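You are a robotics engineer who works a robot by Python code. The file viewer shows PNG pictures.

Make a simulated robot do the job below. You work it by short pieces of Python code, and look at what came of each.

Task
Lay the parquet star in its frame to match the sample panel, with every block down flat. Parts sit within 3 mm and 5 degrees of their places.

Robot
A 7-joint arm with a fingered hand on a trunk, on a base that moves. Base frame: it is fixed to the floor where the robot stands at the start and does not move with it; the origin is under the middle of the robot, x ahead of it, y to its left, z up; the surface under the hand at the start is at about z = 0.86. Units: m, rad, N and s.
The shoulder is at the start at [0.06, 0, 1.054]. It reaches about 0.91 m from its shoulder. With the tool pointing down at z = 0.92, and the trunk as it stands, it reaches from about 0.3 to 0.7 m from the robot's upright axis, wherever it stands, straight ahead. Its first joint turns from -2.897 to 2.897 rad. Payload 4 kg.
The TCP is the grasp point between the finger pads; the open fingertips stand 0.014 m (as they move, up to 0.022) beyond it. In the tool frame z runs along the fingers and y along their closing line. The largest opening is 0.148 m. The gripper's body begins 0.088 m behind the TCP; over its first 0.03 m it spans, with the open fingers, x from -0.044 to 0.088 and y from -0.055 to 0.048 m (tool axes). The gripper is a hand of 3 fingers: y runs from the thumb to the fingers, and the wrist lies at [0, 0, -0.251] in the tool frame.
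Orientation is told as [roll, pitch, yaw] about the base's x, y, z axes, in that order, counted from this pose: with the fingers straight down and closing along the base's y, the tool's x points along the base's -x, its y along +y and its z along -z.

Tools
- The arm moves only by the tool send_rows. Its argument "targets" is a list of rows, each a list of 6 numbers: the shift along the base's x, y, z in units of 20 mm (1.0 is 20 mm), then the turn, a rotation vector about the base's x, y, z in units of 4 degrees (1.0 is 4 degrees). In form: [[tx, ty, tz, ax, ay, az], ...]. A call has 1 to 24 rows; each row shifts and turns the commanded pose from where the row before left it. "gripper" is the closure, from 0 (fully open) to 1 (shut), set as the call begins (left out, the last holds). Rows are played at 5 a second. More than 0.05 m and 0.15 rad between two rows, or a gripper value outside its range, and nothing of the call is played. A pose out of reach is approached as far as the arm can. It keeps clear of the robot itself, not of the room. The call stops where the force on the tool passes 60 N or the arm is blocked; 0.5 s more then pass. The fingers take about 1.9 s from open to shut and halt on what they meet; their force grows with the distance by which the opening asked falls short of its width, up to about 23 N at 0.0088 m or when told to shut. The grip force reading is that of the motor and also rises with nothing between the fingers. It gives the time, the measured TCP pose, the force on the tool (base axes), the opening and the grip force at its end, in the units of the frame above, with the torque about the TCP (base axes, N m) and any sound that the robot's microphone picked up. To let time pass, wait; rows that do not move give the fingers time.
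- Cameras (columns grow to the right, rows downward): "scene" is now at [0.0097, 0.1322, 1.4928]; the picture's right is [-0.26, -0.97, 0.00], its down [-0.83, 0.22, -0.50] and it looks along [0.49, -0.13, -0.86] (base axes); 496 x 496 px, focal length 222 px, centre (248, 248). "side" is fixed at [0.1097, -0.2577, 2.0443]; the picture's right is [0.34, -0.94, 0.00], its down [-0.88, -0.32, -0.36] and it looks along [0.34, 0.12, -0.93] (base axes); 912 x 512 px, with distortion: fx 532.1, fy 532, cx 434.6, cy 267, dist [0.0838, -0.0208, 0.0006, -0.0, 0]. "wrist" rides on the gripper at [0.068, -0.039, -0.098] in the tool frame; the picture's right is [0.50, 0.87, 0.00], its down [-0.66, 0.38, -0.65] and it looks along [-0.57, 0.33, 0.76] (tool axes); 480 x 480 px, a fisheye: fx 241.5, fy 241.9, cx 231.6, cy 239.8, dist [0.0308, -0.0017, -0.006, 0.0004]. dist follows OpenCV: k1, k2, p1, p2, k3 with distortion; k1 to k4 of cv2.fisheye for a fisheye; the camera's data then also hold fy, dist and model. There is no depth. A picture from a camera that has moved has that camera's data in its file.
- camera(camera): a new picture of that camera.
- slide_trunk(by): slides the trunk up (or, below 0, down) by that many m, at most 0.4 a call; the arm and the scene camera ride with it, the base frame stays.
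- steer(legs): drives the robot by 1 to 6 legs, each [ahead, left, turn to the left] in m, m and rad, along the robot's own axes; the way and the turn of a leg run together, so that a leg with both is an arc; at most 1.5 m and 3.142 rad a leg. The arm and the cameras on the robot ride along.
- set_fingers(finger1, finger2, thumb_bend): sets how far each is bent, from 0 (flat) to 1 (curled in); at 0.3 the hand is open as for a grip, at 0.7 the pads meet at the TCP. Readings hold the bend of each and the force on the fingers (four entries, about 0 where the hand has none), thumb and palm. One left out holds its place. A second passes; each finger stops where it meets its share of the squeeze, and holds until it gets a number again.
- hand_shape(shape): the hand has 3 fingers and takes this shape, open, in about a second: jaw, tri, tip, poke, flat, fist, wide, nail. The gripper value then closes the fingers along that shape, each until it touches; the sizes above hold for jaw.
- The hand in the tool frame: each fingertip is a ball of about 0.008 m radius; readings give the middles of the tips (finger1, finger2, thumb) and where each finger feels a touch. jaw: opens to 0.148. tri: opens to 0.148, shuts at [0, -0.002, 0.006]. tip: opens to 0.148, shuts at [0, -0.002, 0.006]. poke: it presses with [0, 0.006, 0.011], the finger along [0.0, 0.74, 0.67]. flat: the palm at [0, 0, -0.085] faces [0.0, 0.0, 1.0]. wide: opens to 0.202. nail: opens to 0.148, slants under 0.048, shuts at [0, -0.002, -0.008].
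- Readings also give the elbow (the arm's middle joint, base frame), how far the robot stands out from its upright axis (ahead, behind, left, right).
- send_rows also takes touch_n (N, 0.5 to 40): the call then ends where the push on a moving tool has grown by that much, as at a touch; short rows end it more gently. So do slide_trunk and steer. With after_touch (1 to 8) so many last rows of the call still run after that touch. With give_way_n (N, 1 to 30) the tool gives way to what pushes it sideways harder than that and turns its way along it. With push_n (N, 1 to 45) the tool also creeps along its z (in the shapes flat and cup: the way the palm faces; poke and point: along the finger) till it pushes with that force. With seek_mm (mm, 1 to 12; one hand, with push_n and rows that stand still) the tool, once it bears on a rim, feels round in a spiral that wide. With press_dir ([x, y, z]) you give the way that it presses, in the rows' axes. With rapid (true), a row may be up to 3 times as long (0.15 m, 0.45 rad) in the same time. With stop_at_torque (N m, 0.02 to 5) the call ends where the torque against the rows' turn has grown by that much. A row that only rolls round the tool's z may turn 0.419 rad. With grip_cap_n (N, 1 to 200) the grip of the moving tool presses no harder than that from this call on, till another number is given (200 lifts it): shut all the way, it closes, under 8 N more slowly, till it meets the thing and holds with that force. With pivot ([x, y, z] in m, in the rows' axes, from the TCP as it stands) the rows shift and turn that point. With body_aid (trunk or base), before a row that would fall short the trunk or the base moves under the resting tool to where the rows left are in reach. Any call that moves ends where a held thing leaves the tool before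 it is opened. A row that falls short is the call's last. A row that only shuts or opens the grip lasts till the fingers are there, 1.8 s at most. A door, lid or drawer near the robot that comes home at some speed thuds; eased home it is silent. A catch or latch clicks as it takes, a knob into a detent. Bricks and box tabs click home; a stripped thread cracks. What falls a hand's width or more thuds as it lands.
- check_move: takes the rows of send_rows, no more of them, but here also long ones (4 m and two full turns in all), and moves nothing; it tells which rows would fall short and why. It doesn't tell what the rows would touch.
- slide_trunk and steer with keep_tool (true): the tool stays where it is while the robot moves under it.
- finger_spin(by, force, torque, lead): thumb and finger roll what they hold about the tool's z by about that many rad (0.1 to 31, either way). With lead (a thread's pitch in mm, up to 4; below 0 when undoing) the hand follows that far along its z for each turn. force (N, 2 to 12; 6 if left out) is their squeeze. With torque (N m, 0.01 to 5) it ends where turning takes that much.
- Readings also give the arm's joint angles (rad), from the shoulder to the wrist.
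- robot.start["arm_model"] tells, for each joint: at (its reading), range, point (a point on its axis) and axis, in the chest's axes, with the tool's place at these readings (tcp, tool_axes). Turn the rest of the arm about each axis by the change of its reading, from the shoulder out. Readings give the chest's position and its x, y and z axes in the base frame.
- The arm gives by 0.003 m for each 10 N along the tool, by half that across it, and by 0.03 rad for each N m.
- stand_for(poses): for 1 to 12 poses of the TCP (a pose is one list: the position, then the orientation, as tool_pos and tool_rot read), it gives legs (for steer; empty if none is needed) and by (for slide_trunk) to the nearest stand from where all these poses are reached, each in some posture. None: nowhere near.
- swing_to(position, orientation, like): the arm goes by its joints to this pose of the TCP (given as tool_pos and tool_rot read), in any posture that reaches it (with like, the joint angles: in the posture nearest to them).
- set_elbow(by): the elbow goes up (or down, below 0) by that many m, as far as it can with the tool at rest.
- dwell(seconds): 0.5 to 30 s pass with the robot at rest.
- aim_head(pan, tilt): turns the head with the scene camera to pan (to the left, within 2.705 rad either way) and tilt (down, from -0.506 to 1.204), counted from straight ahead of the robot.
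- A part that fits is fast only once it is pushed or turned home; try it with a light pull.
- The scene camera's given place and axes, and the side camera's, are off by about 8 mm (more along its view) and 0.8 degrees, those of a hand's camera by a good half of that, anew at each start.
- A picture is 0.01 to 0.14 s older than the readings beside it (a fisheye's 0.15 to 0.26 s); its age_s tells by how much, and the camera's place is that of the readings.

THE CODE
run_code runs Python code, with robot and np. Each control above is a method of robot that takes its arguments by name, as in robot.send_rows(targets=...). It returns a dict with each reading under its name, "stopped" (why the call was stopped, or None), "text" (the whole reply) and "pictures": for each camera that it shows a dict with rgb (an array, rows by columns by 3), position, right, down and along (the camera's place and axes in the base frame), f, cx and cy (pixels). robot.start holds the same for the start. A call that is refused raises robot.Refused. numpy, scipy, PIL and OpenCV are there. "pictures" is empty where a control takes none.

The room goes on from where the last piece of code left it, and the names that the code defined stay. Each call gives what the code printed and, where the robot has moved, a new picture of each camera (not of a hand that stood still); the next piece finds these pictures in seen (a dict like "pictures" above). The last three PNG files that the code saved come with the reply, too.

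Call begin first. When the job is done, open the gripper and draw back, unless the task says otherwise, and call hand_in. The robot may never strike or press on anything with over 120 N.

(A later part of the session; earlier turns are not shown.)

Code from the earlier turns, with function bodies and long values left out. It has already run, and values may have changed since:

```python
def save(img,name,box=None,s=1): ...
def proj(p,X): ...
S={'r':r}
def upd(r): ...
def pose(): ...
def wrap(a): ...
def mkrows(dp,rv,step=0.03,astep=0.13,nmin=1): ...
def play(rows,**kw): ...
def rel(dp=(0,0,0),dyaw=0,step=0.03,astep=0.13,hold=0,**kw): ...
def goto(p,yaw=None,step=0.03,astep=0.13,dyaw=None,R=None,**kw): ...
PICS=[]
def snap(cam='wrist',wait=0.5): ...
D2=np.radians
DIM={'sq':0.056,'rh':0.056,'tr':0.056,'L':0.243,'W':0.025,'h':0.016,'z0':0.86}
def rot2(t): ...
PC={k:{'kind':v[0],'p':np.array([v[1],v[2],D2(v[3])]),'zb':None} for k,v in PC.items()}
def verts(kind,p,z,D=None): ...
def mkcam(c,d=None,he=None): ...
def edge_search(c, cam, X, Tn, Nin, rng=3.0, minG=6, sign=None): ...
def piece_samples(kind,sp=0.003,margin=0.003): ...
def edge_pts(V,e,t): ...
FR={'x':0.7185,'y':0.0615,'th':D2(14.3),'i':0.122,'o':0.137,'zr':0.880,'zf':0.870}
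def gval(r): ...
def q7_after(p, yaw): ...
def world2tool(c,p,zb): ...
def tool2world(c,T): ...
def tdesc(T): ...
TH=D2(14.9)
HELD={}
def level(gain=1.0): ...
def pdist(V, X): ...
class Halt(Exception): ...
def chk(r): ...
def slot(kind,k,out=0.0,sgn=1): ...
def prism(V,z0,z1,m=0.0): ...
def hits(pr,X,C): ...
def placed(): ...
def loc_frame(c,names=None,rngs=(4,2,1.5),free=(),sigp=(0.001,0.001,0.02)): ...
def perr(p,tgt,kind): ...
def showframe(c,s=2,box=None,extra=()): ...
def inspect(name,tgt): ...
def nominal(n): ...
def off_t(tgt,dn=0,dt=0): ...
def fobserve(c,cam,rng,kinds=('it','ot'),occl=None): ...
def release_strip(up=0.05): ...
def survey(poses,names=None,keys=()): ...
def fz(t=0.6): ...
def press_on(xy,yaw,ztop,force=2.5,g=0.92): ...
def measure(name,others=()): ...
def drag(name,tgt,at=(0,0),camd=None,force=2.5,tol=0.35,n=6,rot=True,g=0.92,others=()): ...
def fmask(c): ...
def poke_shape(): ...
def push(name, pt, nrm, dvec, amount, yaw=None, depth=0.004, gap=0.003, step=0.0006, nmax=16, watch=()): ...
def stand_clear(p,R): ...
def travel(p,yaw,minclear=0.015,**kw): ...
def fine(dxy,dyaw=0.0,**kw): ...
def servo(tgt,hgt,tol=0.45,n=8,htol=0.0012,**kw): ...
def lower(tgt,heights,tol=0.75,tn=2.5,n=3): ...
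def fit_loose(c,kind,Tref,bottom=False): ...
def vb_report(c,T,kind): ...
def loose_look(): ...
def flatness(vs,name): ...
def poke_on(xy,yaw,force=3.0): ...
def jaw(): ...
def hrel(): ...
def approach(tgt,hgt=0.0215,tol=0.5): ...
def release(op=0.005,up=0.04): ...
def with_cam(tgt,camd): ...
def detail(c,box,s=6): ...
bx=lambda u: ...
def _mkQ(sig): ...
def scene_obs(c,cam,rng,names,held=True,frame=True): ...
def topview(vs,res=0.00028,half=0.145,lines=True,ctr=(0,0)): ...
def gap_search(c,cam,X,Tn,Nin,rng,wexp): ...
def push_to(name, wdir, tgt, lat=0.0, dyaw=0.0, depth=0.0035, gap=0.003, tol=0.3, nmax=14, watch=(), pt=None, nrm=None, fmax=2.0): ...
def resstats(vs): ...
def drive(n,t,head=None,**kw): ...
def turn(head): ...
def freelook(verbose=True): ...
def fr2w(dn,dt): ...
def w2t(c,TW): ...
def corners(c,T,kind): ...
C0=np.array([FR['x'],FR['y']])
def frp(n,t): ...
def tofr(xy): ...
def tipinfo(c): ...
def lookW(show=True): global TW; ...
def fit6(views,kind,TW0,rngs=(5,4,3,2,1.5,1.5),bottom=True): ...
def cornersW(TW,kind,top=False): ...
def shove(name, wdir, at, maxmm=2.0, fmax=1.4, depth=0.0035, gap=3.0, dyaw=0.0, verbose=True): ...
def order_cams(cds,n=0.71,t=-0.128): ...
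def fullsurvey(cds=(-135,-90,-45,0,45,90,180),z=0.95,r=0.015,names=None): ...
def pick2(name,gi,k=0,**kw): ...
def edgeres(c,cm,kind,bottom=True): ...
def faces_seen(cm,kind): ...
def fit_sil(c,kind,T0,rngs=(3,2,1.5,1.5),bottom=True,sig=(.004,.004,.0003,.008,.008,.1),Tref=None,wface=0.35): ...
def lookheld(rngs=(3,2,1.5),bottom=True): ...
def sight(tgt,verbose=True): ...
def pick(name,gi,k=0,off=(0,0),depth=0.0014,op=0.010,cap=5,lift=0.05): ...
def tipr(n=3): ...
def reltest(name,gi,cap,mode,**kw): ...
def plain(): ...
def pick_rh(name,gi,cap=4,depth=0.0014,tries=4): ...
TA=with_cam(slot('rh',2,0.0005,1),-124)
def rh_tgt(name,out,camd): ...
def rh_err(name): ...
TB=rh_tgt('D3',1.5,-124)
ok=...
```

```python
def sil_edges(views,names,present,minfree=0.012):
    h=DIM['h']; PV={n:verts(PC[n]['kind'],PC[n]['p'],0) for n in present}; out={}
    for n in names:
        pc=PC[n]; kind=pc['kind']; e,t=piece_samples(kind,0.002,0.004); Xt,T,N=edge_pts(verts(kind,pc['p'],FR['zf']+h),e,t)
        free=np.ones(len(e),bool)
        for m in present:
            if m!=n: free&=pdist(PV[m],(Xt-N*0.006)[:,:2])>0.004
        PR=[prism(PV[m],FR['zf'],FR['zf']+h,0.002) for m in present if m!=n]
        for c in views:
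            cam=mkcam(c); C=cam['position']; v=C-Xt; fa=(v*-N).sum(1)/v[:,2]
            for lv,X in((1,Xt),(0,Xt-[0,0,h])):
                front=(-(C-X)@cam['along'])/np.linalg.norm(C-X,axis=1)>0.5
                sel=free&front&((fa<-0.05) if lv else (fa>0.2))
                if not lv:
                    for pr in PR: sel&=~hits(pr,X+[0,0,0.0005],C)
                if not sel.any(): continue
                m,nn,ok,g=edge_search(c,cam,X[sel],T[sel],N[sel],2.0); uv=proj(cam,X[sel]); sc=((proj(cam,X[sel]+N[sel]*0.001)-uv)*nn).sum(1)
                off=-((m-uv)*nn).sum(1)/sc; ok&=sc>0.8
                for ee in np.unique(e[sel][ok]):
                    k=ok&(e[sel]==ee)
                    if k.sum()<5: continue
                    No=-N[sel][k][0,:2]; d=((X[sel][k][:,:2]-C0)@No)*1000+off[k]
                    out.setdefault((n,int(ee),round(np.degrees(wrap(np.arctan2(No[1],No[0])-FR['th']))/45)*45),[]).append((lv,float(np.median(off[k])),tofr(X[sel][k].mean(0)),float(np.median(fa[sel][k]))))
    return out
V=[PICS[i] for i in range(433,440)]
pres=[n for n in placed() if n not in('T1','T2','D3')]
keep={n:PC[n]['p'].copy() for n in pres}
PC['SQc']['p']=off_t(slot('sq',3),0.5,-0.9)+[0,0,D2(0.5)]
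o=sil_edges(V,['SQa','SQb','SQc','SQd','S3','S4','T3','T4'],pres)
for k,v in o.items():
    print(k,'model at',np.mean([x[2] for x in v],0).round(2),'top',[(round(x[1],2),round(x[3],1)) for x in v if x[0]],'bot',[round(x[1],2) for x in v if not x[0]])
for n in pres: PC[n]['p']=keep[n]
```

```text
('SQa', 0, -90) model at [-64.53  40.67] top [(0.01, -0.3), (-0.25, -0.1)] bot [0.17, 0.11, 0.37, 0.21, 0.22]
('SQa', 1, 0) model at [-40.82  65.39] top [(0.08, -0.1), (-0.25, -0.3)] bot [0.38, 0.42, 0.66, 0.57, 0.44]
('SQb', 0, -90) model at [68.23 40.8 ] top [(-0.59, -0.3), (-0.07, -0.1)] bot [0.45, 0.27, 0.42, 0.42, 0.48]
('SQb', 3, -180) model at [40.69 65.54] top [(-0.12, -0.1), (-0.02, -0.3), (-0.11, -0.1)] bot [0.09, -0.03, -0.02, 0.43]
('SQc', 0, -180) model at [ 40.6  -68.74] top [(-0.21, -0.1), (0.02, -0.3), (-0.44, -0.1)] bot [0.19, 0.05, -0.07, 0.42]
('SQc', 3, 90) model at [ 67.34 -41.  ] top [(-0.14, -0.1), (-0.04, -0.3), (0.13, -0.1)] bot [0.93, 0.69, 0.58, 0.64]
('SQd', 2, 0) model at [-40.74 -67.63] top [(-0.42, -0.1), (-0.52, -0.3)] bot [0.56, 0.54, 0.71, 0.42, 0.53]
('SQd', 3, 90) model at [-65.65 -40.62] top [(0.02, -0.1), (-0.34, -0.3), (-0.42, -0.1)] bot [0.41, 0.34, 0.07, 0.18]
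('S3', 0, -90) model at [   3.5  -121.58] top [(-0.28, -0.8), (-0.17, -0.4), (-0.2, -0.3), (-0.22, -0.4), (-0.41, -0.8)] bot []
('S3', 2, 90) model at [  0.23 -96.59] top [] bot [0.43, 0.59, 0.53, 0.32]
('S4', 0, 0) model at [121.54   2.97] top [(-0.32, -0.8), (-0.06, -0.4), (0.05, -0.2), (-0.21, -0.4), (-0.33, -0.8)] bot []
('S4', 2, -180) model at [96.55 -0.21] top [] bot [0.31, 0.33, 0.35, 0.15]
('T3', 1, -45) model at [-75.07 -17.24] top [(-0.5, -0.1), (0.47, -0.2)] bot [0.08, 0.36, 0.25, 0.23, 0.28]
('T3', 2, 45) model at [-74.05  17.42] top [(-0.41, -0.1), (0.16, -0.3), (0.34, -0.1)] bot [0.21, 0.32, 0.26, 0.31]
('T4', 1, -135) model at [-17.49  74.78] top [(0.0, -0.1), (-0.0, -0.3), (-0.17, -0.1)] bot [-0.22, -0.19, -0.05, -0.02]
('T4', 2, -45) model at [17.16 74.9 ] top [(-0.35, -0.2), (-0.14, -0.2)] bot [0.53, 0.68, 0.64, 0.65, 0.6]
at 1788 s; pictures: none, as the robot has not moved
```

```python
def ptw(p,q): return p[:2]+rot2(p[2])@np.array(q)
def aligned(name):
    # pose with the block's +x pointing outward
    p=PC[name]['p'].copy(); t=nominal(name)
    if np.cos(p[2]-t[2])<0: p[2]=wrap(p[2]+np.pi)
    return p
def nudge(name,q,tgt,dyaw=None,gap=3.0,tol=0.25,fmax=0.9,nmax=14,depth=0.0035,pdir=None,watch=()):
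    pc=PC[name]; kind=pc['kind']
    if kind=='rh': pc['p']=aligned(name)
    a=ptw(pc['p'],q); b=ptw(tgt,q); dvec=(b-a)/np.linalg.norm(b-a) if pdir is None else np.array(pdir)/np.linalg.norm(pdir); need=(b-a)@dvec*1000
    V=verts(kind,pc['p'],0)[:,:2]; ss=np.arange(0,0.15,0.0001); pts=a-ss[:,None]*dvec; ball=pts[np.argmax(pdist(V,pts)>0.008)]-dvec*gap/1000
    y0=np.arctan2(dvec[1],dvec[0])-np.pi/2
    if dyaw is None: dyaw=next(d for d in(0,0.25,-0.25,0.5,-0.5,0.7,-0.7) if abs(q7_after(ball,wrap(y0+d))[1])<2.7)
    cl=min([pdist(verts(PC[m]['kind'],PC[m]['p'],0),np.array([ball,ball-rot2(dyaw)@dvec*0.005,ball+dvec*(gap+need)/1000])).min() for m in placed() if m!=name])
    if cl<0.0095: raise Halt('no room for the tip %.4f'%cl)
    if pose()[0][2]<0.925: chk(goto(np.r_[pose()[0][:2],0.93]))
    poke_shape(); chk(travel(np.r_[ball,0.93],wrap(y0+dyaw))); level(); zt=FR['zf']+DIM['h']
    for z in(zt+0.021,zt-depth+0.0075):
        c=snap(); loc_frame(c); cam=mkcam(c); tip=cam['tR']@np.r_[c['tips'][2][:2],0]
        chk(rel(np.r_[ball-cam['tp'][:2]-tip[:2],z-cam['tp'][2]],step=0.004,touch_n=3))
    p0=pc['p'].copy(); measure(name,watch); pb=pc['p'].copy(); log=[]; stepmm=gap-1.2
    for i in range(nmax):
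        rel(np.r_[dvec*stepmm/1000,0],step=0.001); measure(name,watch); mv=(ptw(pc['p'],q)-ptw(pb,q))@dvec*1000; ff=S['r']['finger forces'][4]; log.append((round(float(mv),1),ff))
        if need-mv<tol or ff>fmax: break
        stepmm=float(np.clip((need-mv)*0.6,0.5,1.1))
    pc['p']=p0+pc['p']-pb
    rel(np.r_[-dvec*0.003,0.0],step=0.002); rel([0,0,0.04],step=0.01); c,q_=measure(name,watch)
    print('  nudged',name,'need %.1f'%need,log,'now',rh_err(name) if kind=='rh' else perr(pc['p'],nominal(name),kind).round(2),q_)
LH=DIM['rh']*np.cos(np.pi/8); SH=DIM['rh']*np.sin(np.pi/8)
nudge('D3',(-LH,0),slot('rh',2,0.0009,1))
jaw(); vs=fullsurvey((-135,-45,45,180)); print(rh_err('D3')); save(topview(vs),'top.png',None,1)
```

```text
nudged D3 need 4.3 [(-0.0, 0.1), (1.0, 0.1), (3.0, 0.0), (3.4, 0.0), (4.8, 0.0)] now [-1.58  0.58  0.13] (84, 585, 0.24)
  med 0.268 3319 SQa[-0.8  0.6  0.1] SQb[0.5 0.6 0.1] SQc[ 0.5 -0.9  0.3] SQd[-0.7 -0.8  0.4] D3[2.3 0.2 0.2] T1[-0.5 -0.8  0.3] T2[0.5 0.  0. ] T3[-0.7  0.8  0.2] T4[-0.4  0.9 -0. ] S1[-0.4 -1.   0.1] S2[-0.6  0.1 -0.1] S3[ 0.4 -0.6 -0.2] S4[ 0.2 -0.7  0. ]
[-2.16  0.7   0.23]
at 1825 s; pictures: scene, wrist, side, top.png
```

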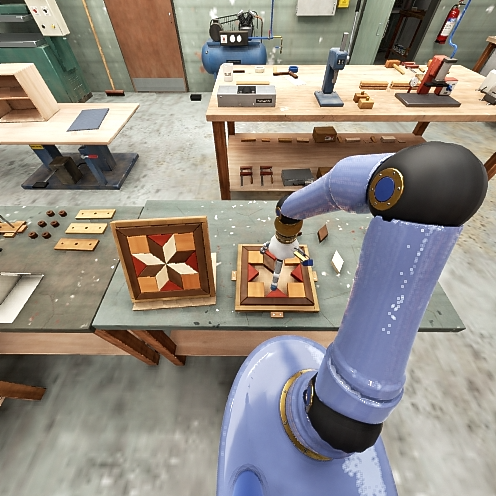

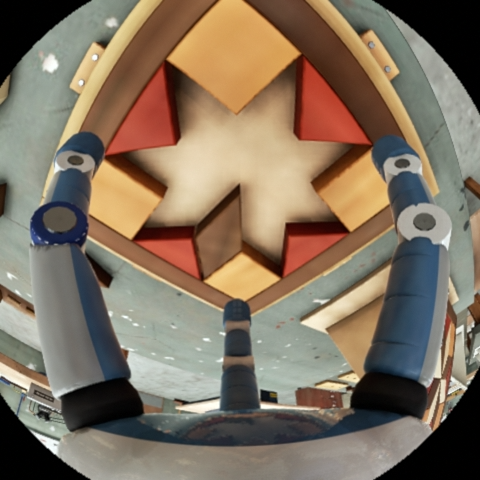

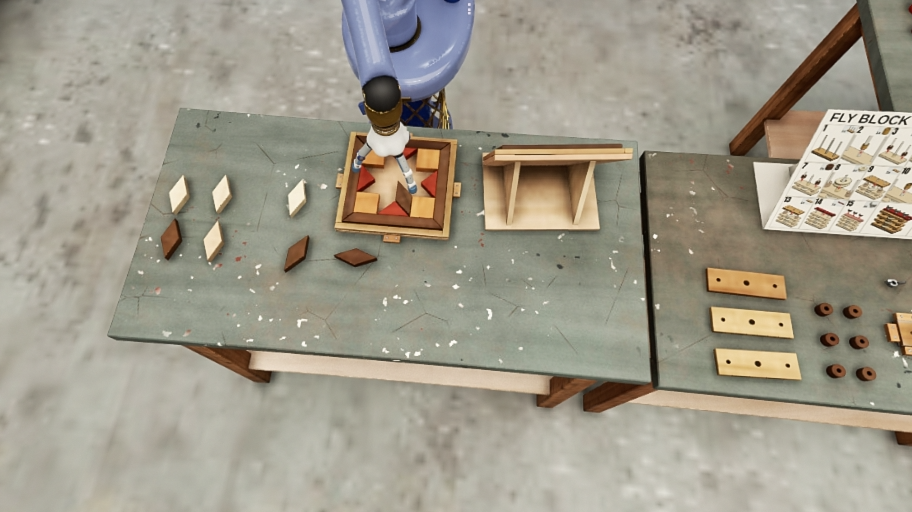

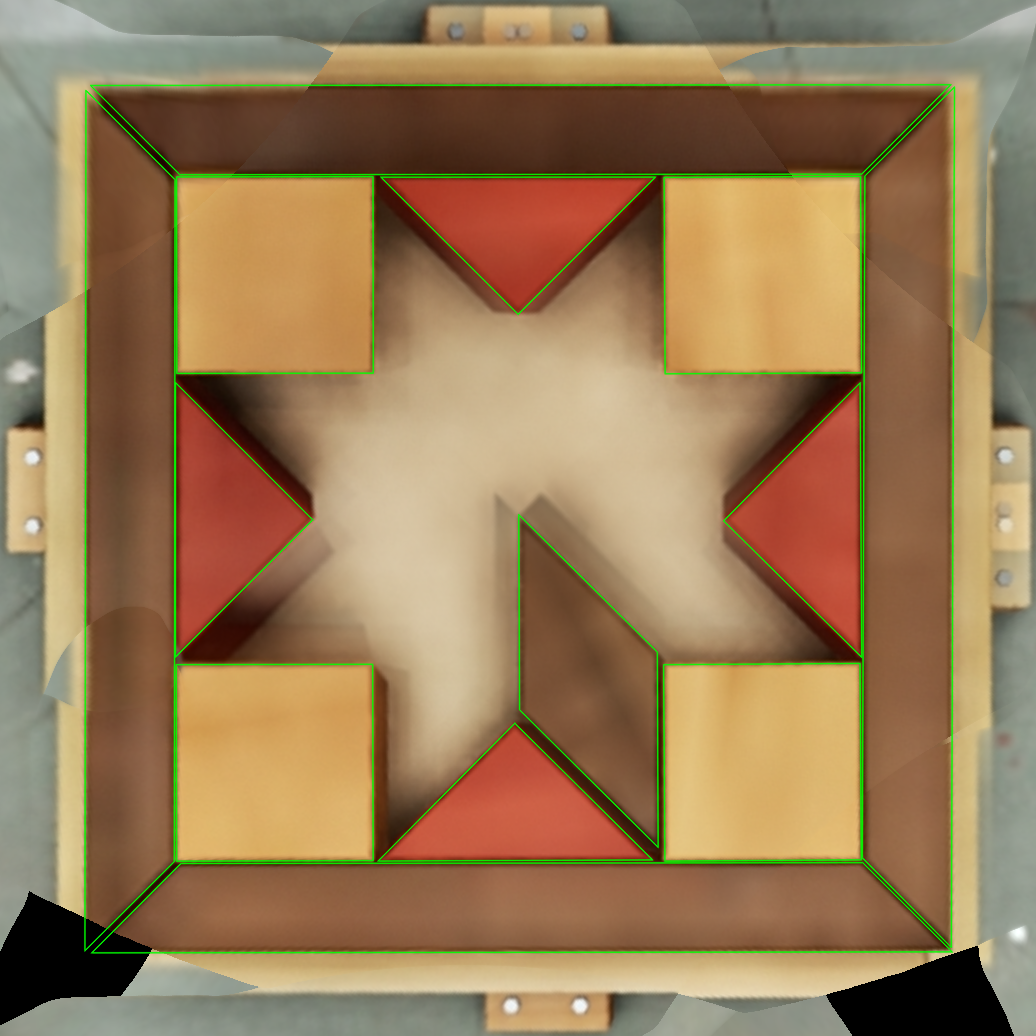

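```python
p=aligned('D3'); a=ptw(p,(-LH+0.004,0)); d=rot2(p[2]-FR['th'])@np.array([3.1,-0.4])
shove('D3',d,tofr(ptw(p,(-LH+0.001,0))),maxmm=4.0,fmax=0.8)
jaw(); vs=fullsurvey((-135,-45,45,180)); print(rh_err('D3')); save(topview(vs),'top.png',None,1)
```

```text
shove D3 [-3.01373914 -0.82908166] [0.0, 0.0, 0.0, 0.2, 0.1, 0.1, 0.1, 0.2, 0.3, 0.9] past contact 3.4 now [-0.96 -1.01  0.18] (90, 511, 0.22)
  med 0.263 3315 SQa[-0.8  0.7  0.2] SQb[0.5 0.7 0.3] SQc[ 0.7 -0.7  0.4] SQd[-0.7 -0.8  0.4] D3[-0.4 -0.9  0.3] T1[-0.2 -0.7  0.2] T2[0.5 0.2 0.2] T3[-0.7  0.9  0.4] T4[-0.4  1.   0.3] S1[-0.4 -0.8  0.1] S2[-0.4  0.2 -0.1] S3[ 0.2 -0.5 -0.1] S4[ 0.2 -0.5  0.2]
[0.67 0.66 0.26]
at 1861 s; pictures: scene, wrist, side, top.png
```

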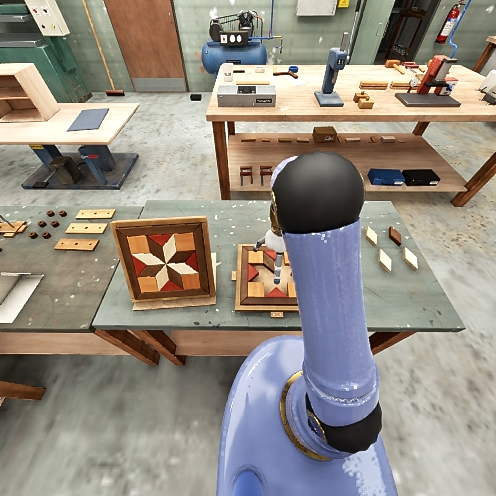

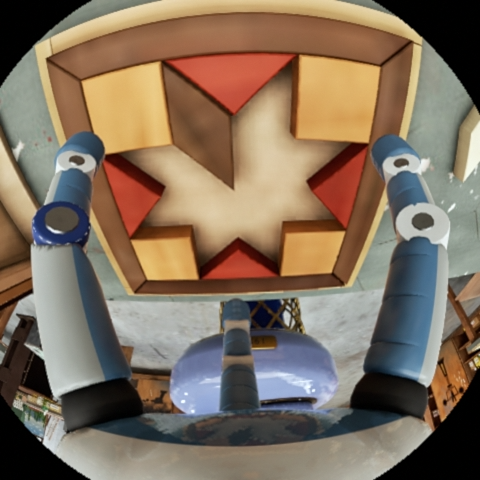

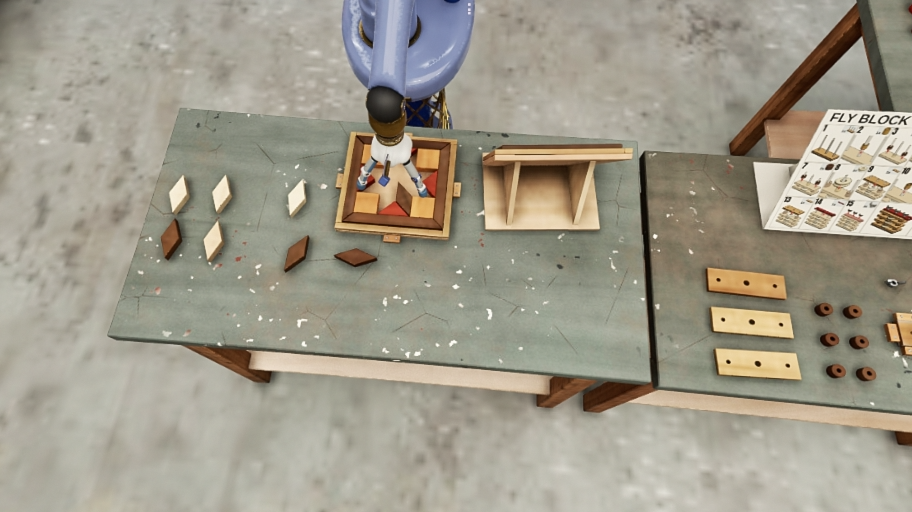

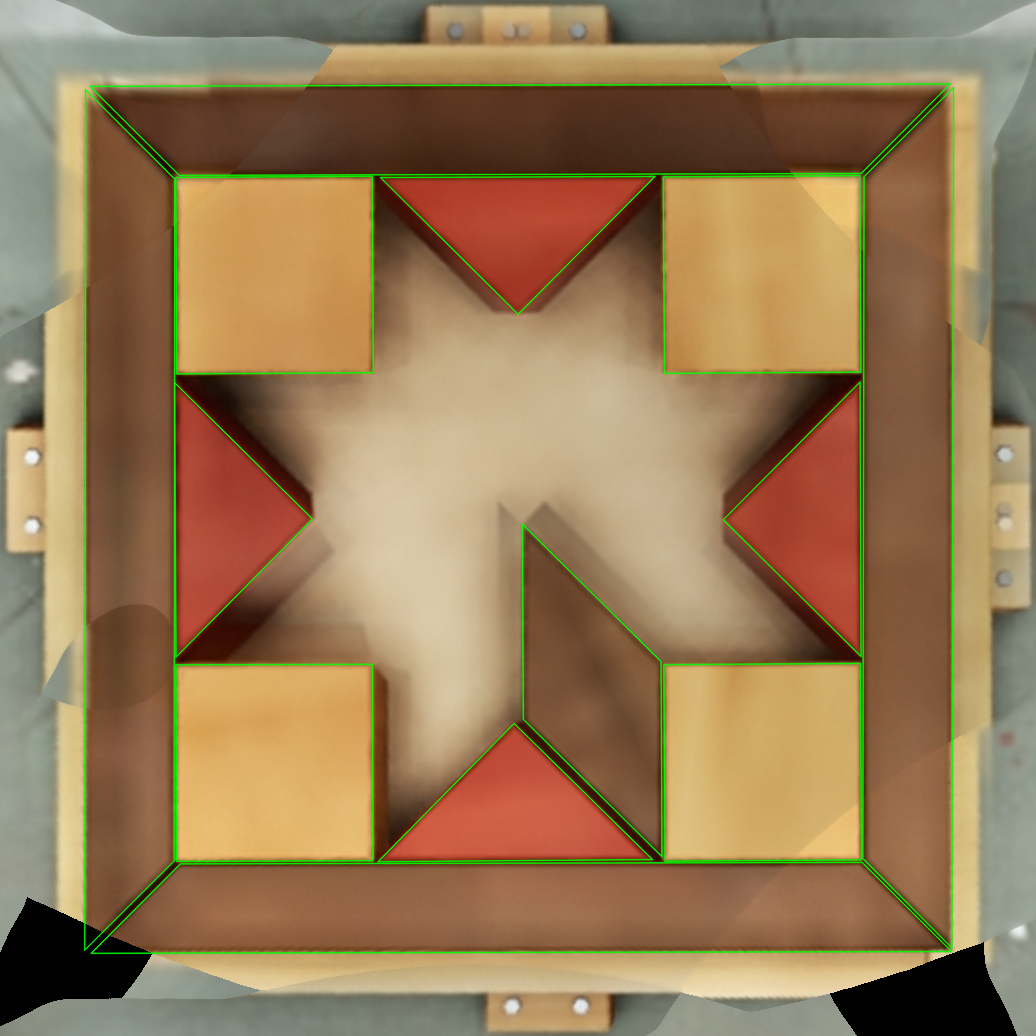

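```python
def lay_rh(name,camd,out=0.0,across=0.0,go=True):
    TA=rh_tgt(name,out,camd); t0=nominal(name); TA[:2]+=rot2(t0[2])@[0,across/1000]
    print(approach(TA,tol=0.6), round(hrel()*1000,1), tdesc(HELD['T']),S['r']['finger forces'])
    if not go: return TA
    ok=lower(TA,[0.016],tol=0.7)
    if ok: ok=lower(TA,[hrel()-0.0006],tol=0.6,n=3)
    print(ok,S['r']['finger forces'],S['r']['mean force'])
    if ok:
        release(); c=inspect(name,nominal(name)); print('along, across, deg',rh_err(name))
    save(showframe(S['c'],3),'a.png',None,1); return TA
chk(goto(np.r_[pose()[0][:2],0.95]))
pick_rh('D2',1); PC['D2']['slot']=('rh',3,1)
TA=lay_rh('D2',-34,out=0.0)
```

```text
D2 [501.2  82.6] -74.7 moved [1.6 0.5] (100, 0.13)
  at grip: off [ 0.4 -0.1 -0.3] -0.2 (95, 0.12) in hand t=[ 0.1 -3.1 22.9] rpy=[  0.3   0.3 179.8]
  grip [4.5, 3.8] [2.6 2.9 4.5]
  held in hand t=[ 0.9 -3.3 22.9] rpy=[  0.2   0.2 179.3] (77, 0.13, 0.62) ff [2.5 2.7 4.9] r [29.7 27.8 30.1]
  off-centre grip, setting down again
D2 [503.2  82.3] -75.6 moved [0.9 0.7] (97, 0.16)
  at grip: off [ 0.  -0.4  0.1] -0.1 (97, 0.11) in hand t=[ 0.5 -2.4 22.5] rpy=[ -0.1  -0.2 179.9]
  grip [3.4, 4.1] [2.9 3.2 5.5]
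  held in hand t=[ 0.  -2.5 22.4] rpy=[  -0.1   -0.1 -178.1] (76, 0.11, 0.62) ff [3.  3.1 5.7] r [28.8 30.4 28.4]
  off-centre grip, setting down again
D2 [502.9  82.1] -73.9 moved [-0.4  0.1] (95, 0.13)
  at grip: off [ 0.3 -0.2 -0.2] 0.0 (95, 0.1) in hand t=[ 0.1 -2.9 22.8] rpy=[   0.3    0.3 -180. ]
  grip [4.1, 4.1] [3.1 3.1 5.5]
  held in hand t=[ 0.4 -3.2 22.9] rpy=[   0.3    0.2 -179.1] (74, 0.08, 0.62) ff [2.9 3.1 5.6] r [28.4 29.4 30.4]
  err [0.28 0.4  0.02] h 28.7 tilt [ 0.6 -0.1] (71, 0.11, 0.6) (47, 475, 0.22) inhand [ 0.5 -3.  22.9]
  err [0.04 0.39 0.39] h 21.4 tilt [ 0.5 -0.2] (64, 0.19, 0.52) (45, 471, 0.24) inhand [ 0.3 -3.1 23. ]
True 12.5 in hand t=[ 0.3 -3.1 23. ] rpy=[   0.3    0.  -178.8] [2.8, 3.0, 0.1, 0.0, 5.5, 0.0]
  err [-0.2   0.26  0.64] h 16.4 tilt [ 0.5 -0.1] (60, 0.29, 0.55) (39, 458, 0.19) inhand [ 0.2 -3.2 22.9]
  err [-0.32  0.71  0.58] h 11.8 tilt [ 0.5 -0.2] (57, 0.27, 0.53) (36, 451, 0.21) inhand [ 0.3 -3.2 22.9]
  err [ 0.58 -0.32  0.12] h 11.4 tilt [ 0.5 -0.1] (60, 0.29, 0.62) (38, 450, 0.2) inhand [ 0.3 -3.2 22.9]
  err [-0.51  0.29 -0.22] h 11.2 tilt [ 0.6 -0.2] (58, 0.18, 0.52) (37, 472, 0.23) inhand [ 0.6 -3.2 22.9]
True [2.9, 3.0, 0.0, 0.0, 5.5, 0.0] [0.06, -0.13, -0.41]
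  D2 lies at [-0.36  3.2  -0.29] free fit: h -2.0 tilt [ 1.1 -1.6] (99, 637, 0.24) (84, 0.13)
along, across, deg [-3.1   0.89 -0.29]
at 1928 s; pictures: scene, wrist, side, a.png
```

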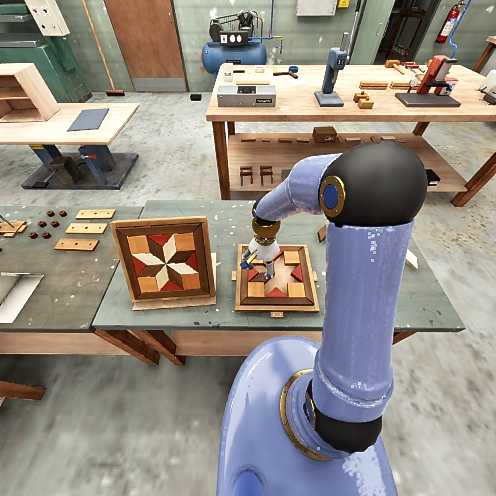

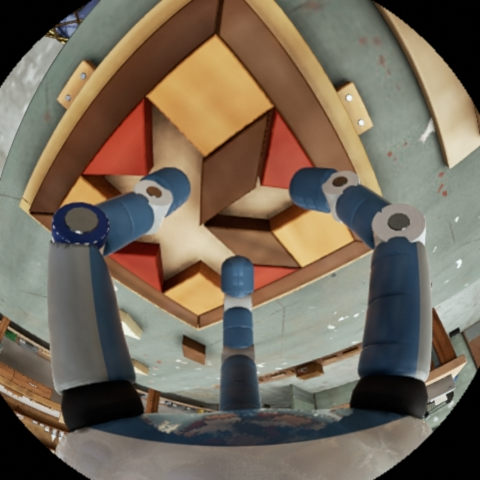

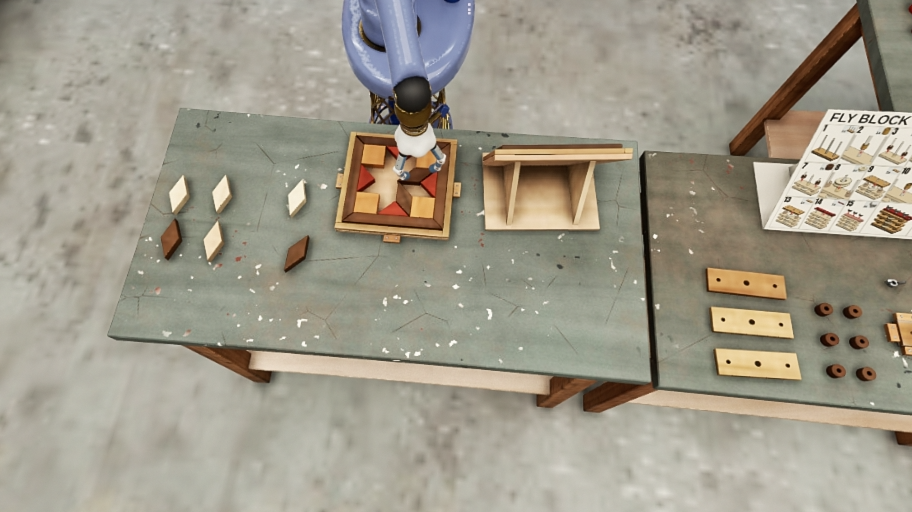

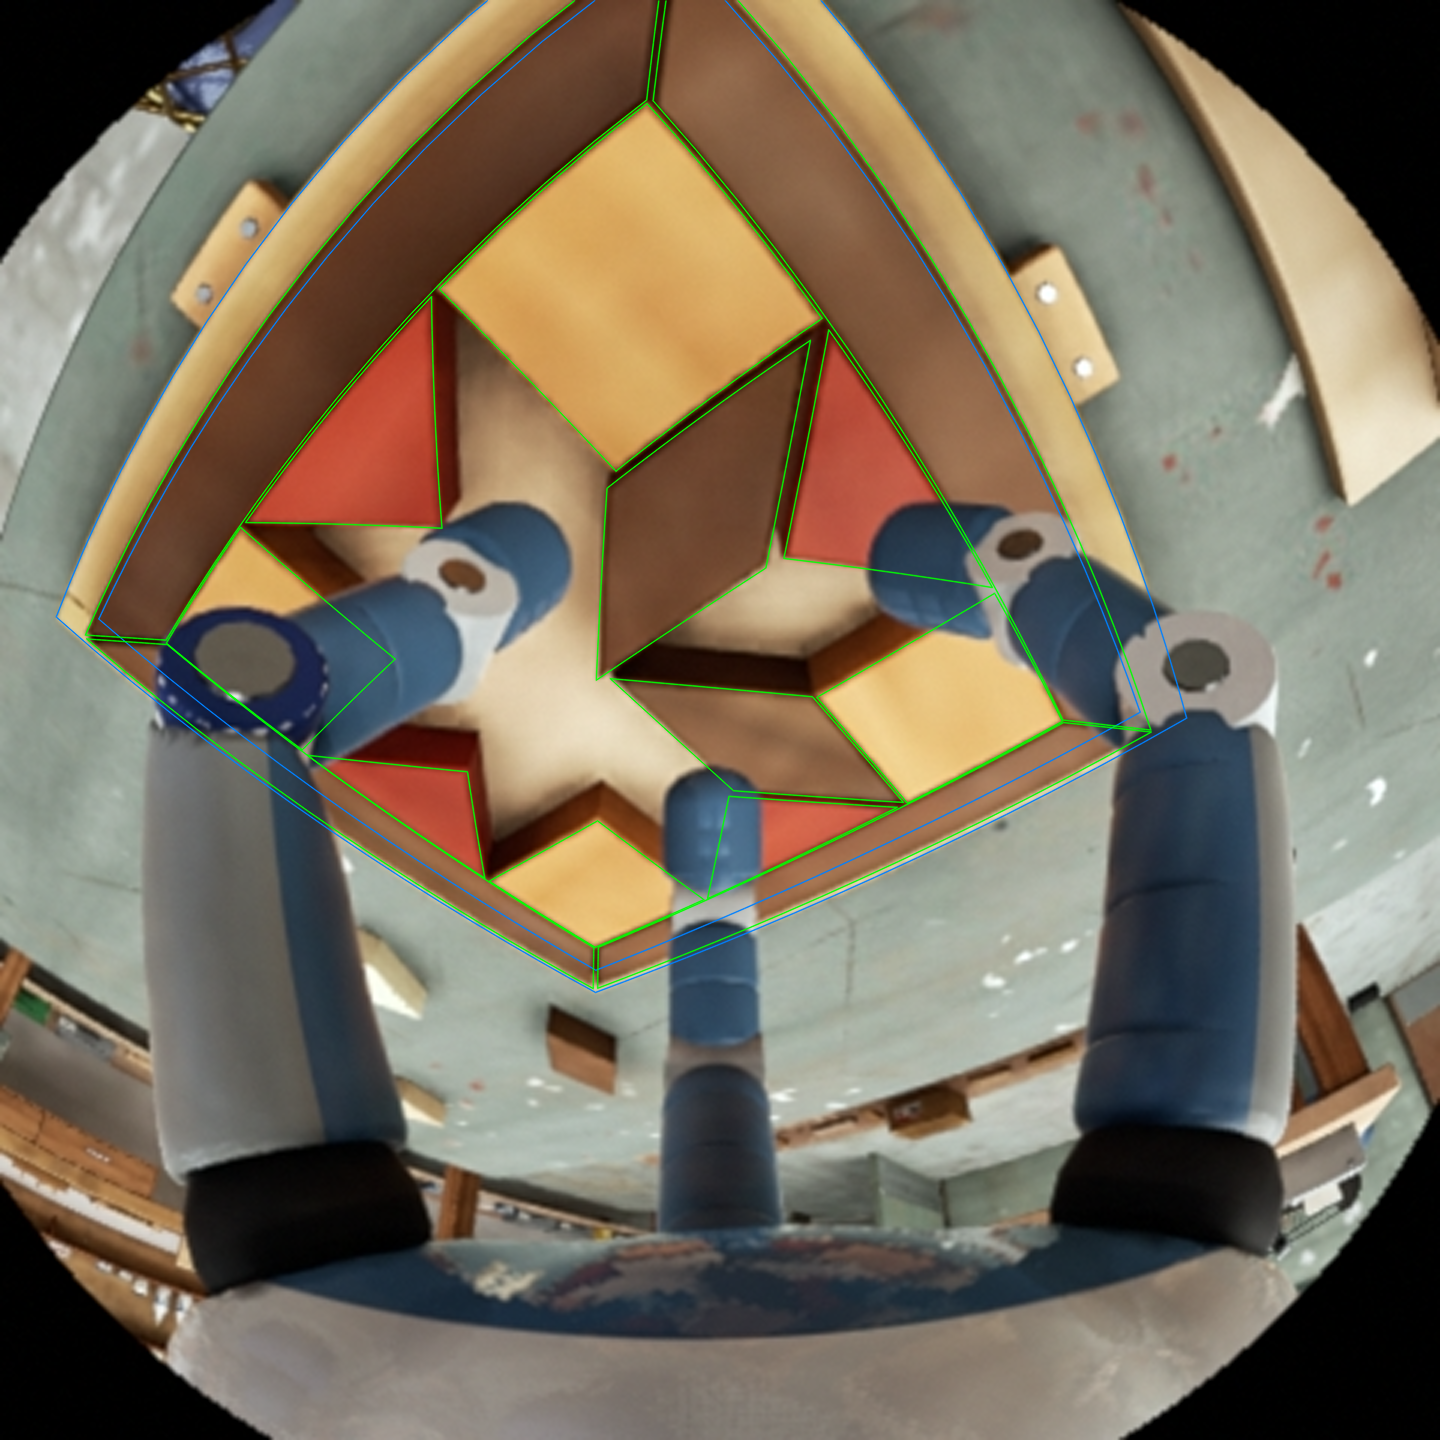

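```python
def slide_top(name,dloc,camd,at=(0,0),force=2.2,extra=3.0,step=0.8,fstop=None,look=True):
    # dloc: wanted shift in the block's own axes (mm, +x outward); the finger goes 'extra' farther
    pc=PC[name]
    if pc['kind']=='rh': pc['p']=aligned(name)
    p=pc['p']; dv=rot2(p[2])@np.array(dloc,float); dist=np.linalg.norm(dv); dv/=dist
    yaw=wrap(D2(camd)+TH-np.arctan2(-0.041,-0.0623)); f0=poke_on(ptw(p,np.array(at)/1000),yaw,force); log=[]
    c0=snap(wait=0); loc_frame(c0); t0=tipinfo(c0)
    for i in range(int(np.ceil((dist+extra)/step))):
        rel(np.r_[dv*step/1000,0]); f=fz()-f0; c=snap(wait=0); loc_frame(c); tt=tipinfo(c)
        log.append((round(float(fr2w(*(tt-t0)[:2])@dv*1000),1),round(float(-f[:2]@dv),1),round(float(f[2]),1)))
        if f[2]<force*0.55: rel([0,0,-0.0005])
        if fstop and -f[:2]@dv>fstop: break
    print('  slid',name,log)
    rel([0,0,0.004],step=0.002); rel([0,0,0.035],step=0.01)
    if look:
        jaw(); c=inspect(name,nominal(name)); print('  along, across, deg',rh_err(name) if pc['kind']=='rh' else ''); return c
c=slide_top('D2',(4.0,-0.7),-34,at=(8,0),extra=2.5); save(showframe(c,3),'a.png',None,1)
```

```text
STOPPED: stopped in row 6: the force on the tool changed by as much as was asked; the commanded pose now lies on the row's line, as far along as the tool got
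  pressing 3.5 N 3.4 z 0.9067 [0.0001, -0.0002, 0.0055]
  slid D2 [(0.8, 0.8, 3.1), (2.2, 0.3, 1.6), (2.2, 0.4, 1.8), (3.2, 0.9, 1.7), (3.2, 0.0, 0.8), (4.7, 0.4, 3.1), (5.4, 0.8, 3.4), (6.1, 0.2, 2.4), (6.7, 0.4, 1.5)]
  D2 lies at [-0.3   2.51  0.39] free fit: h -1.9 tilt [ 1.5 -1.3] (121, 742, 0.24) (84, 0.09)
  along, across, deg [-2.43  0.68  0.39]
at 1957 s; pictures: scene, wrist, side, a.png
```

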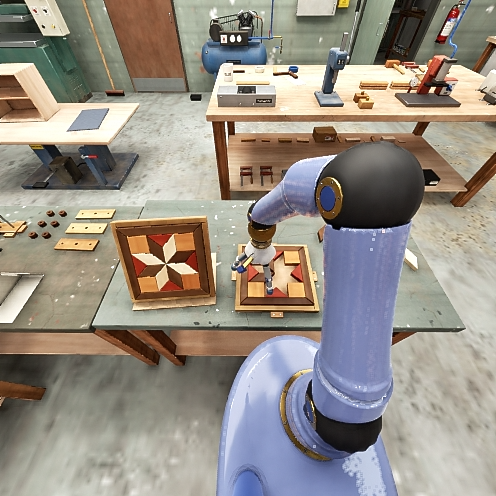

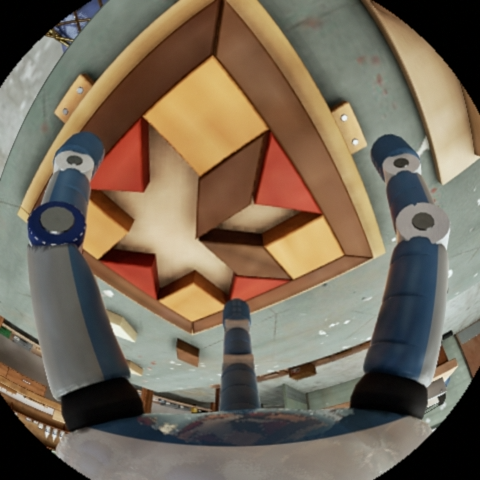

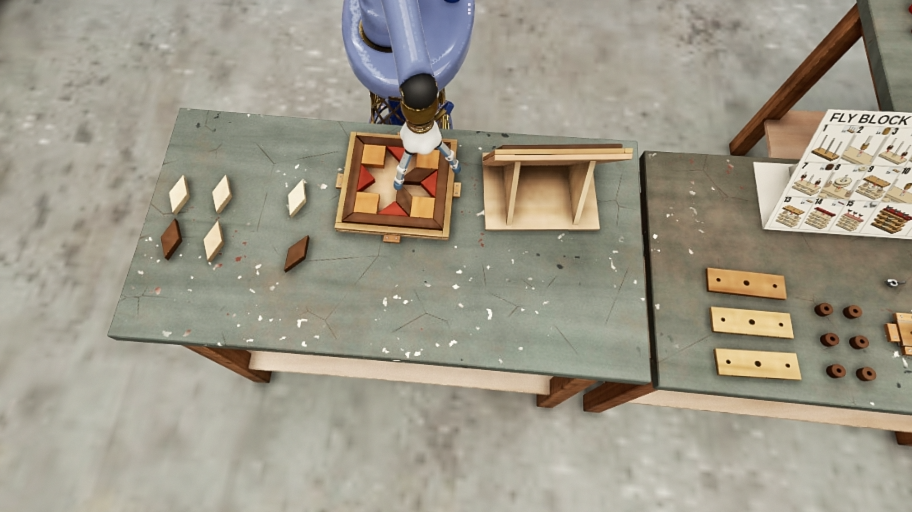

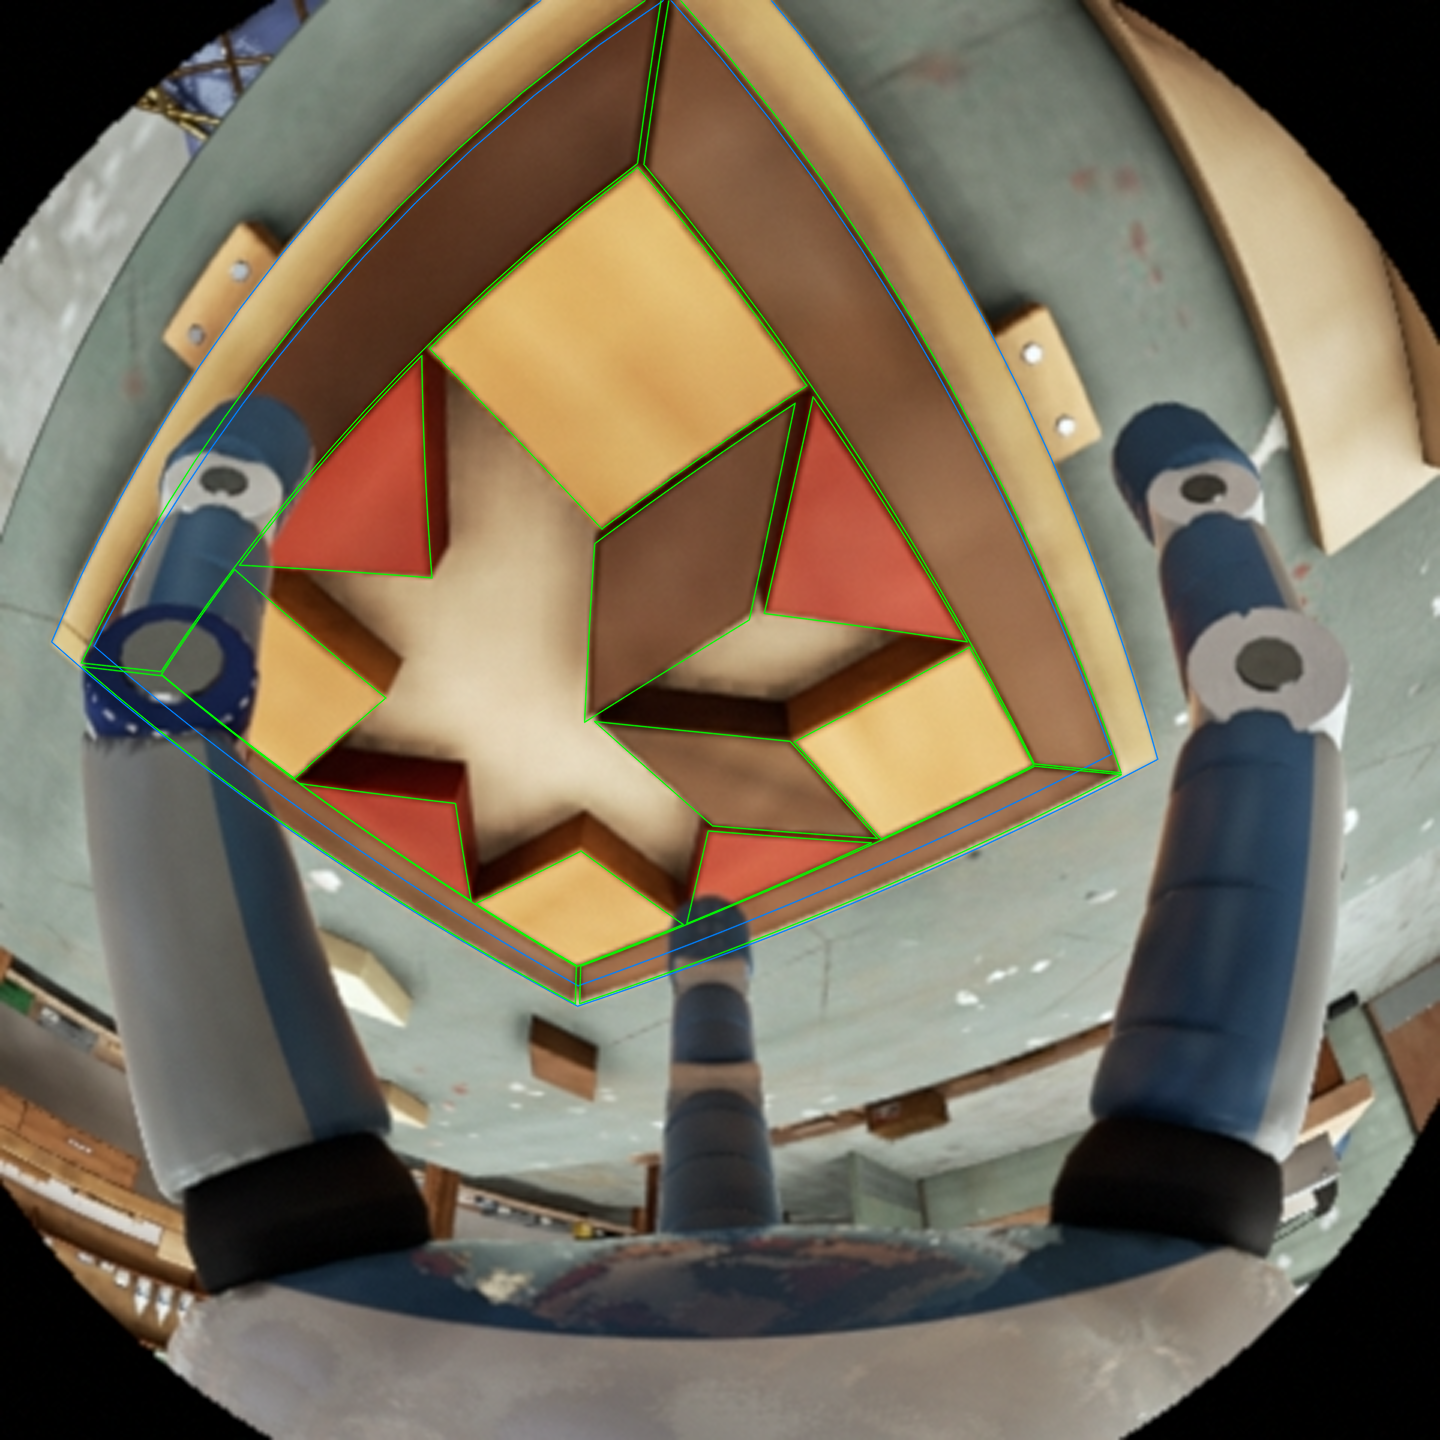

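```python
def stroke_top(name,dloc,camd,at=(0,0),force=5.0,travel_=7.0,step=0.002,look=True):
    pc=PC[name]
    if pc['kind']=='rh': pc['p']=aligned(name)
    p=pc['p']; dv=rot2(p[2])@np.array(dloc,float); dv/=np.linalg.norm(dv)
    yaw=wrap(D2(camd)+TH-np.arctan2(-0.041,-0.0623)); f0=poke_on(ptw(p,np.array(at)/1000),yaw,force)
    c0=snap(wait=0); loc_frame(c0); t0=tipinfo(c0)
    r=rel(np.r_[dv*travel_/1000,0],step=step); f1=np.array(r['force'])-f0; f=fz()-f0; c=snap(wait=0); loc_frame(c); tt=tipinfo(c)
    print('  stroke',name,'tip moved %.1f'%(fr2w(*(tt-t0)[:2])@dv*1000),'drag N',round(float(-f1[:2]@dv),1),round(float(-f[:2]@dv),1),'down',round(float(f[2]),1),c0['tips'][2]*1000,c['tips'][2]*1000,S['r'].get('touch'))
    rel([0,0,0.004],step=0.002); rel([0,0,0.035],step=0.01)
    if look:
        jaw(); c=inspect(name,nominal(name)); print('  along, across, deg',rh_err(name) if pc['kind']=='rh' else ''); return c
c=stroke_top('D2',(3.3,-0.5),-34,at=(8,0),travel_=6.0); save(showframe(c,3),'a.png',None,1)
```

```text
STOPPED: stopped in row 6: the force on the tool changed by as much as was asked; the commanded pose now lies on the row's line, as far along as the tool got
  pressing 6.3 N 6.5 z 0.9071 [-0.0001, 0.0009, 0.006]
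  stroke D2 tip moved 5.3 drag N 1.4 0.5 down 4.3 [-0.1  0.9  6. ] [-0.5 -0.2  5.8] [None, None, [-0.0008, 0.0009, 0.0145]]
  D2 lies at [-0.28  1.63  0.6 ] free fit: h -1.4 tilt [ 1.9 -1.5] (119, 739, 0.23) (84, 0.11)
  along, across, deg [-1.62  0.36  0.6 ]
at 1980 s; pictures: scene, wrist, side, a.png
```

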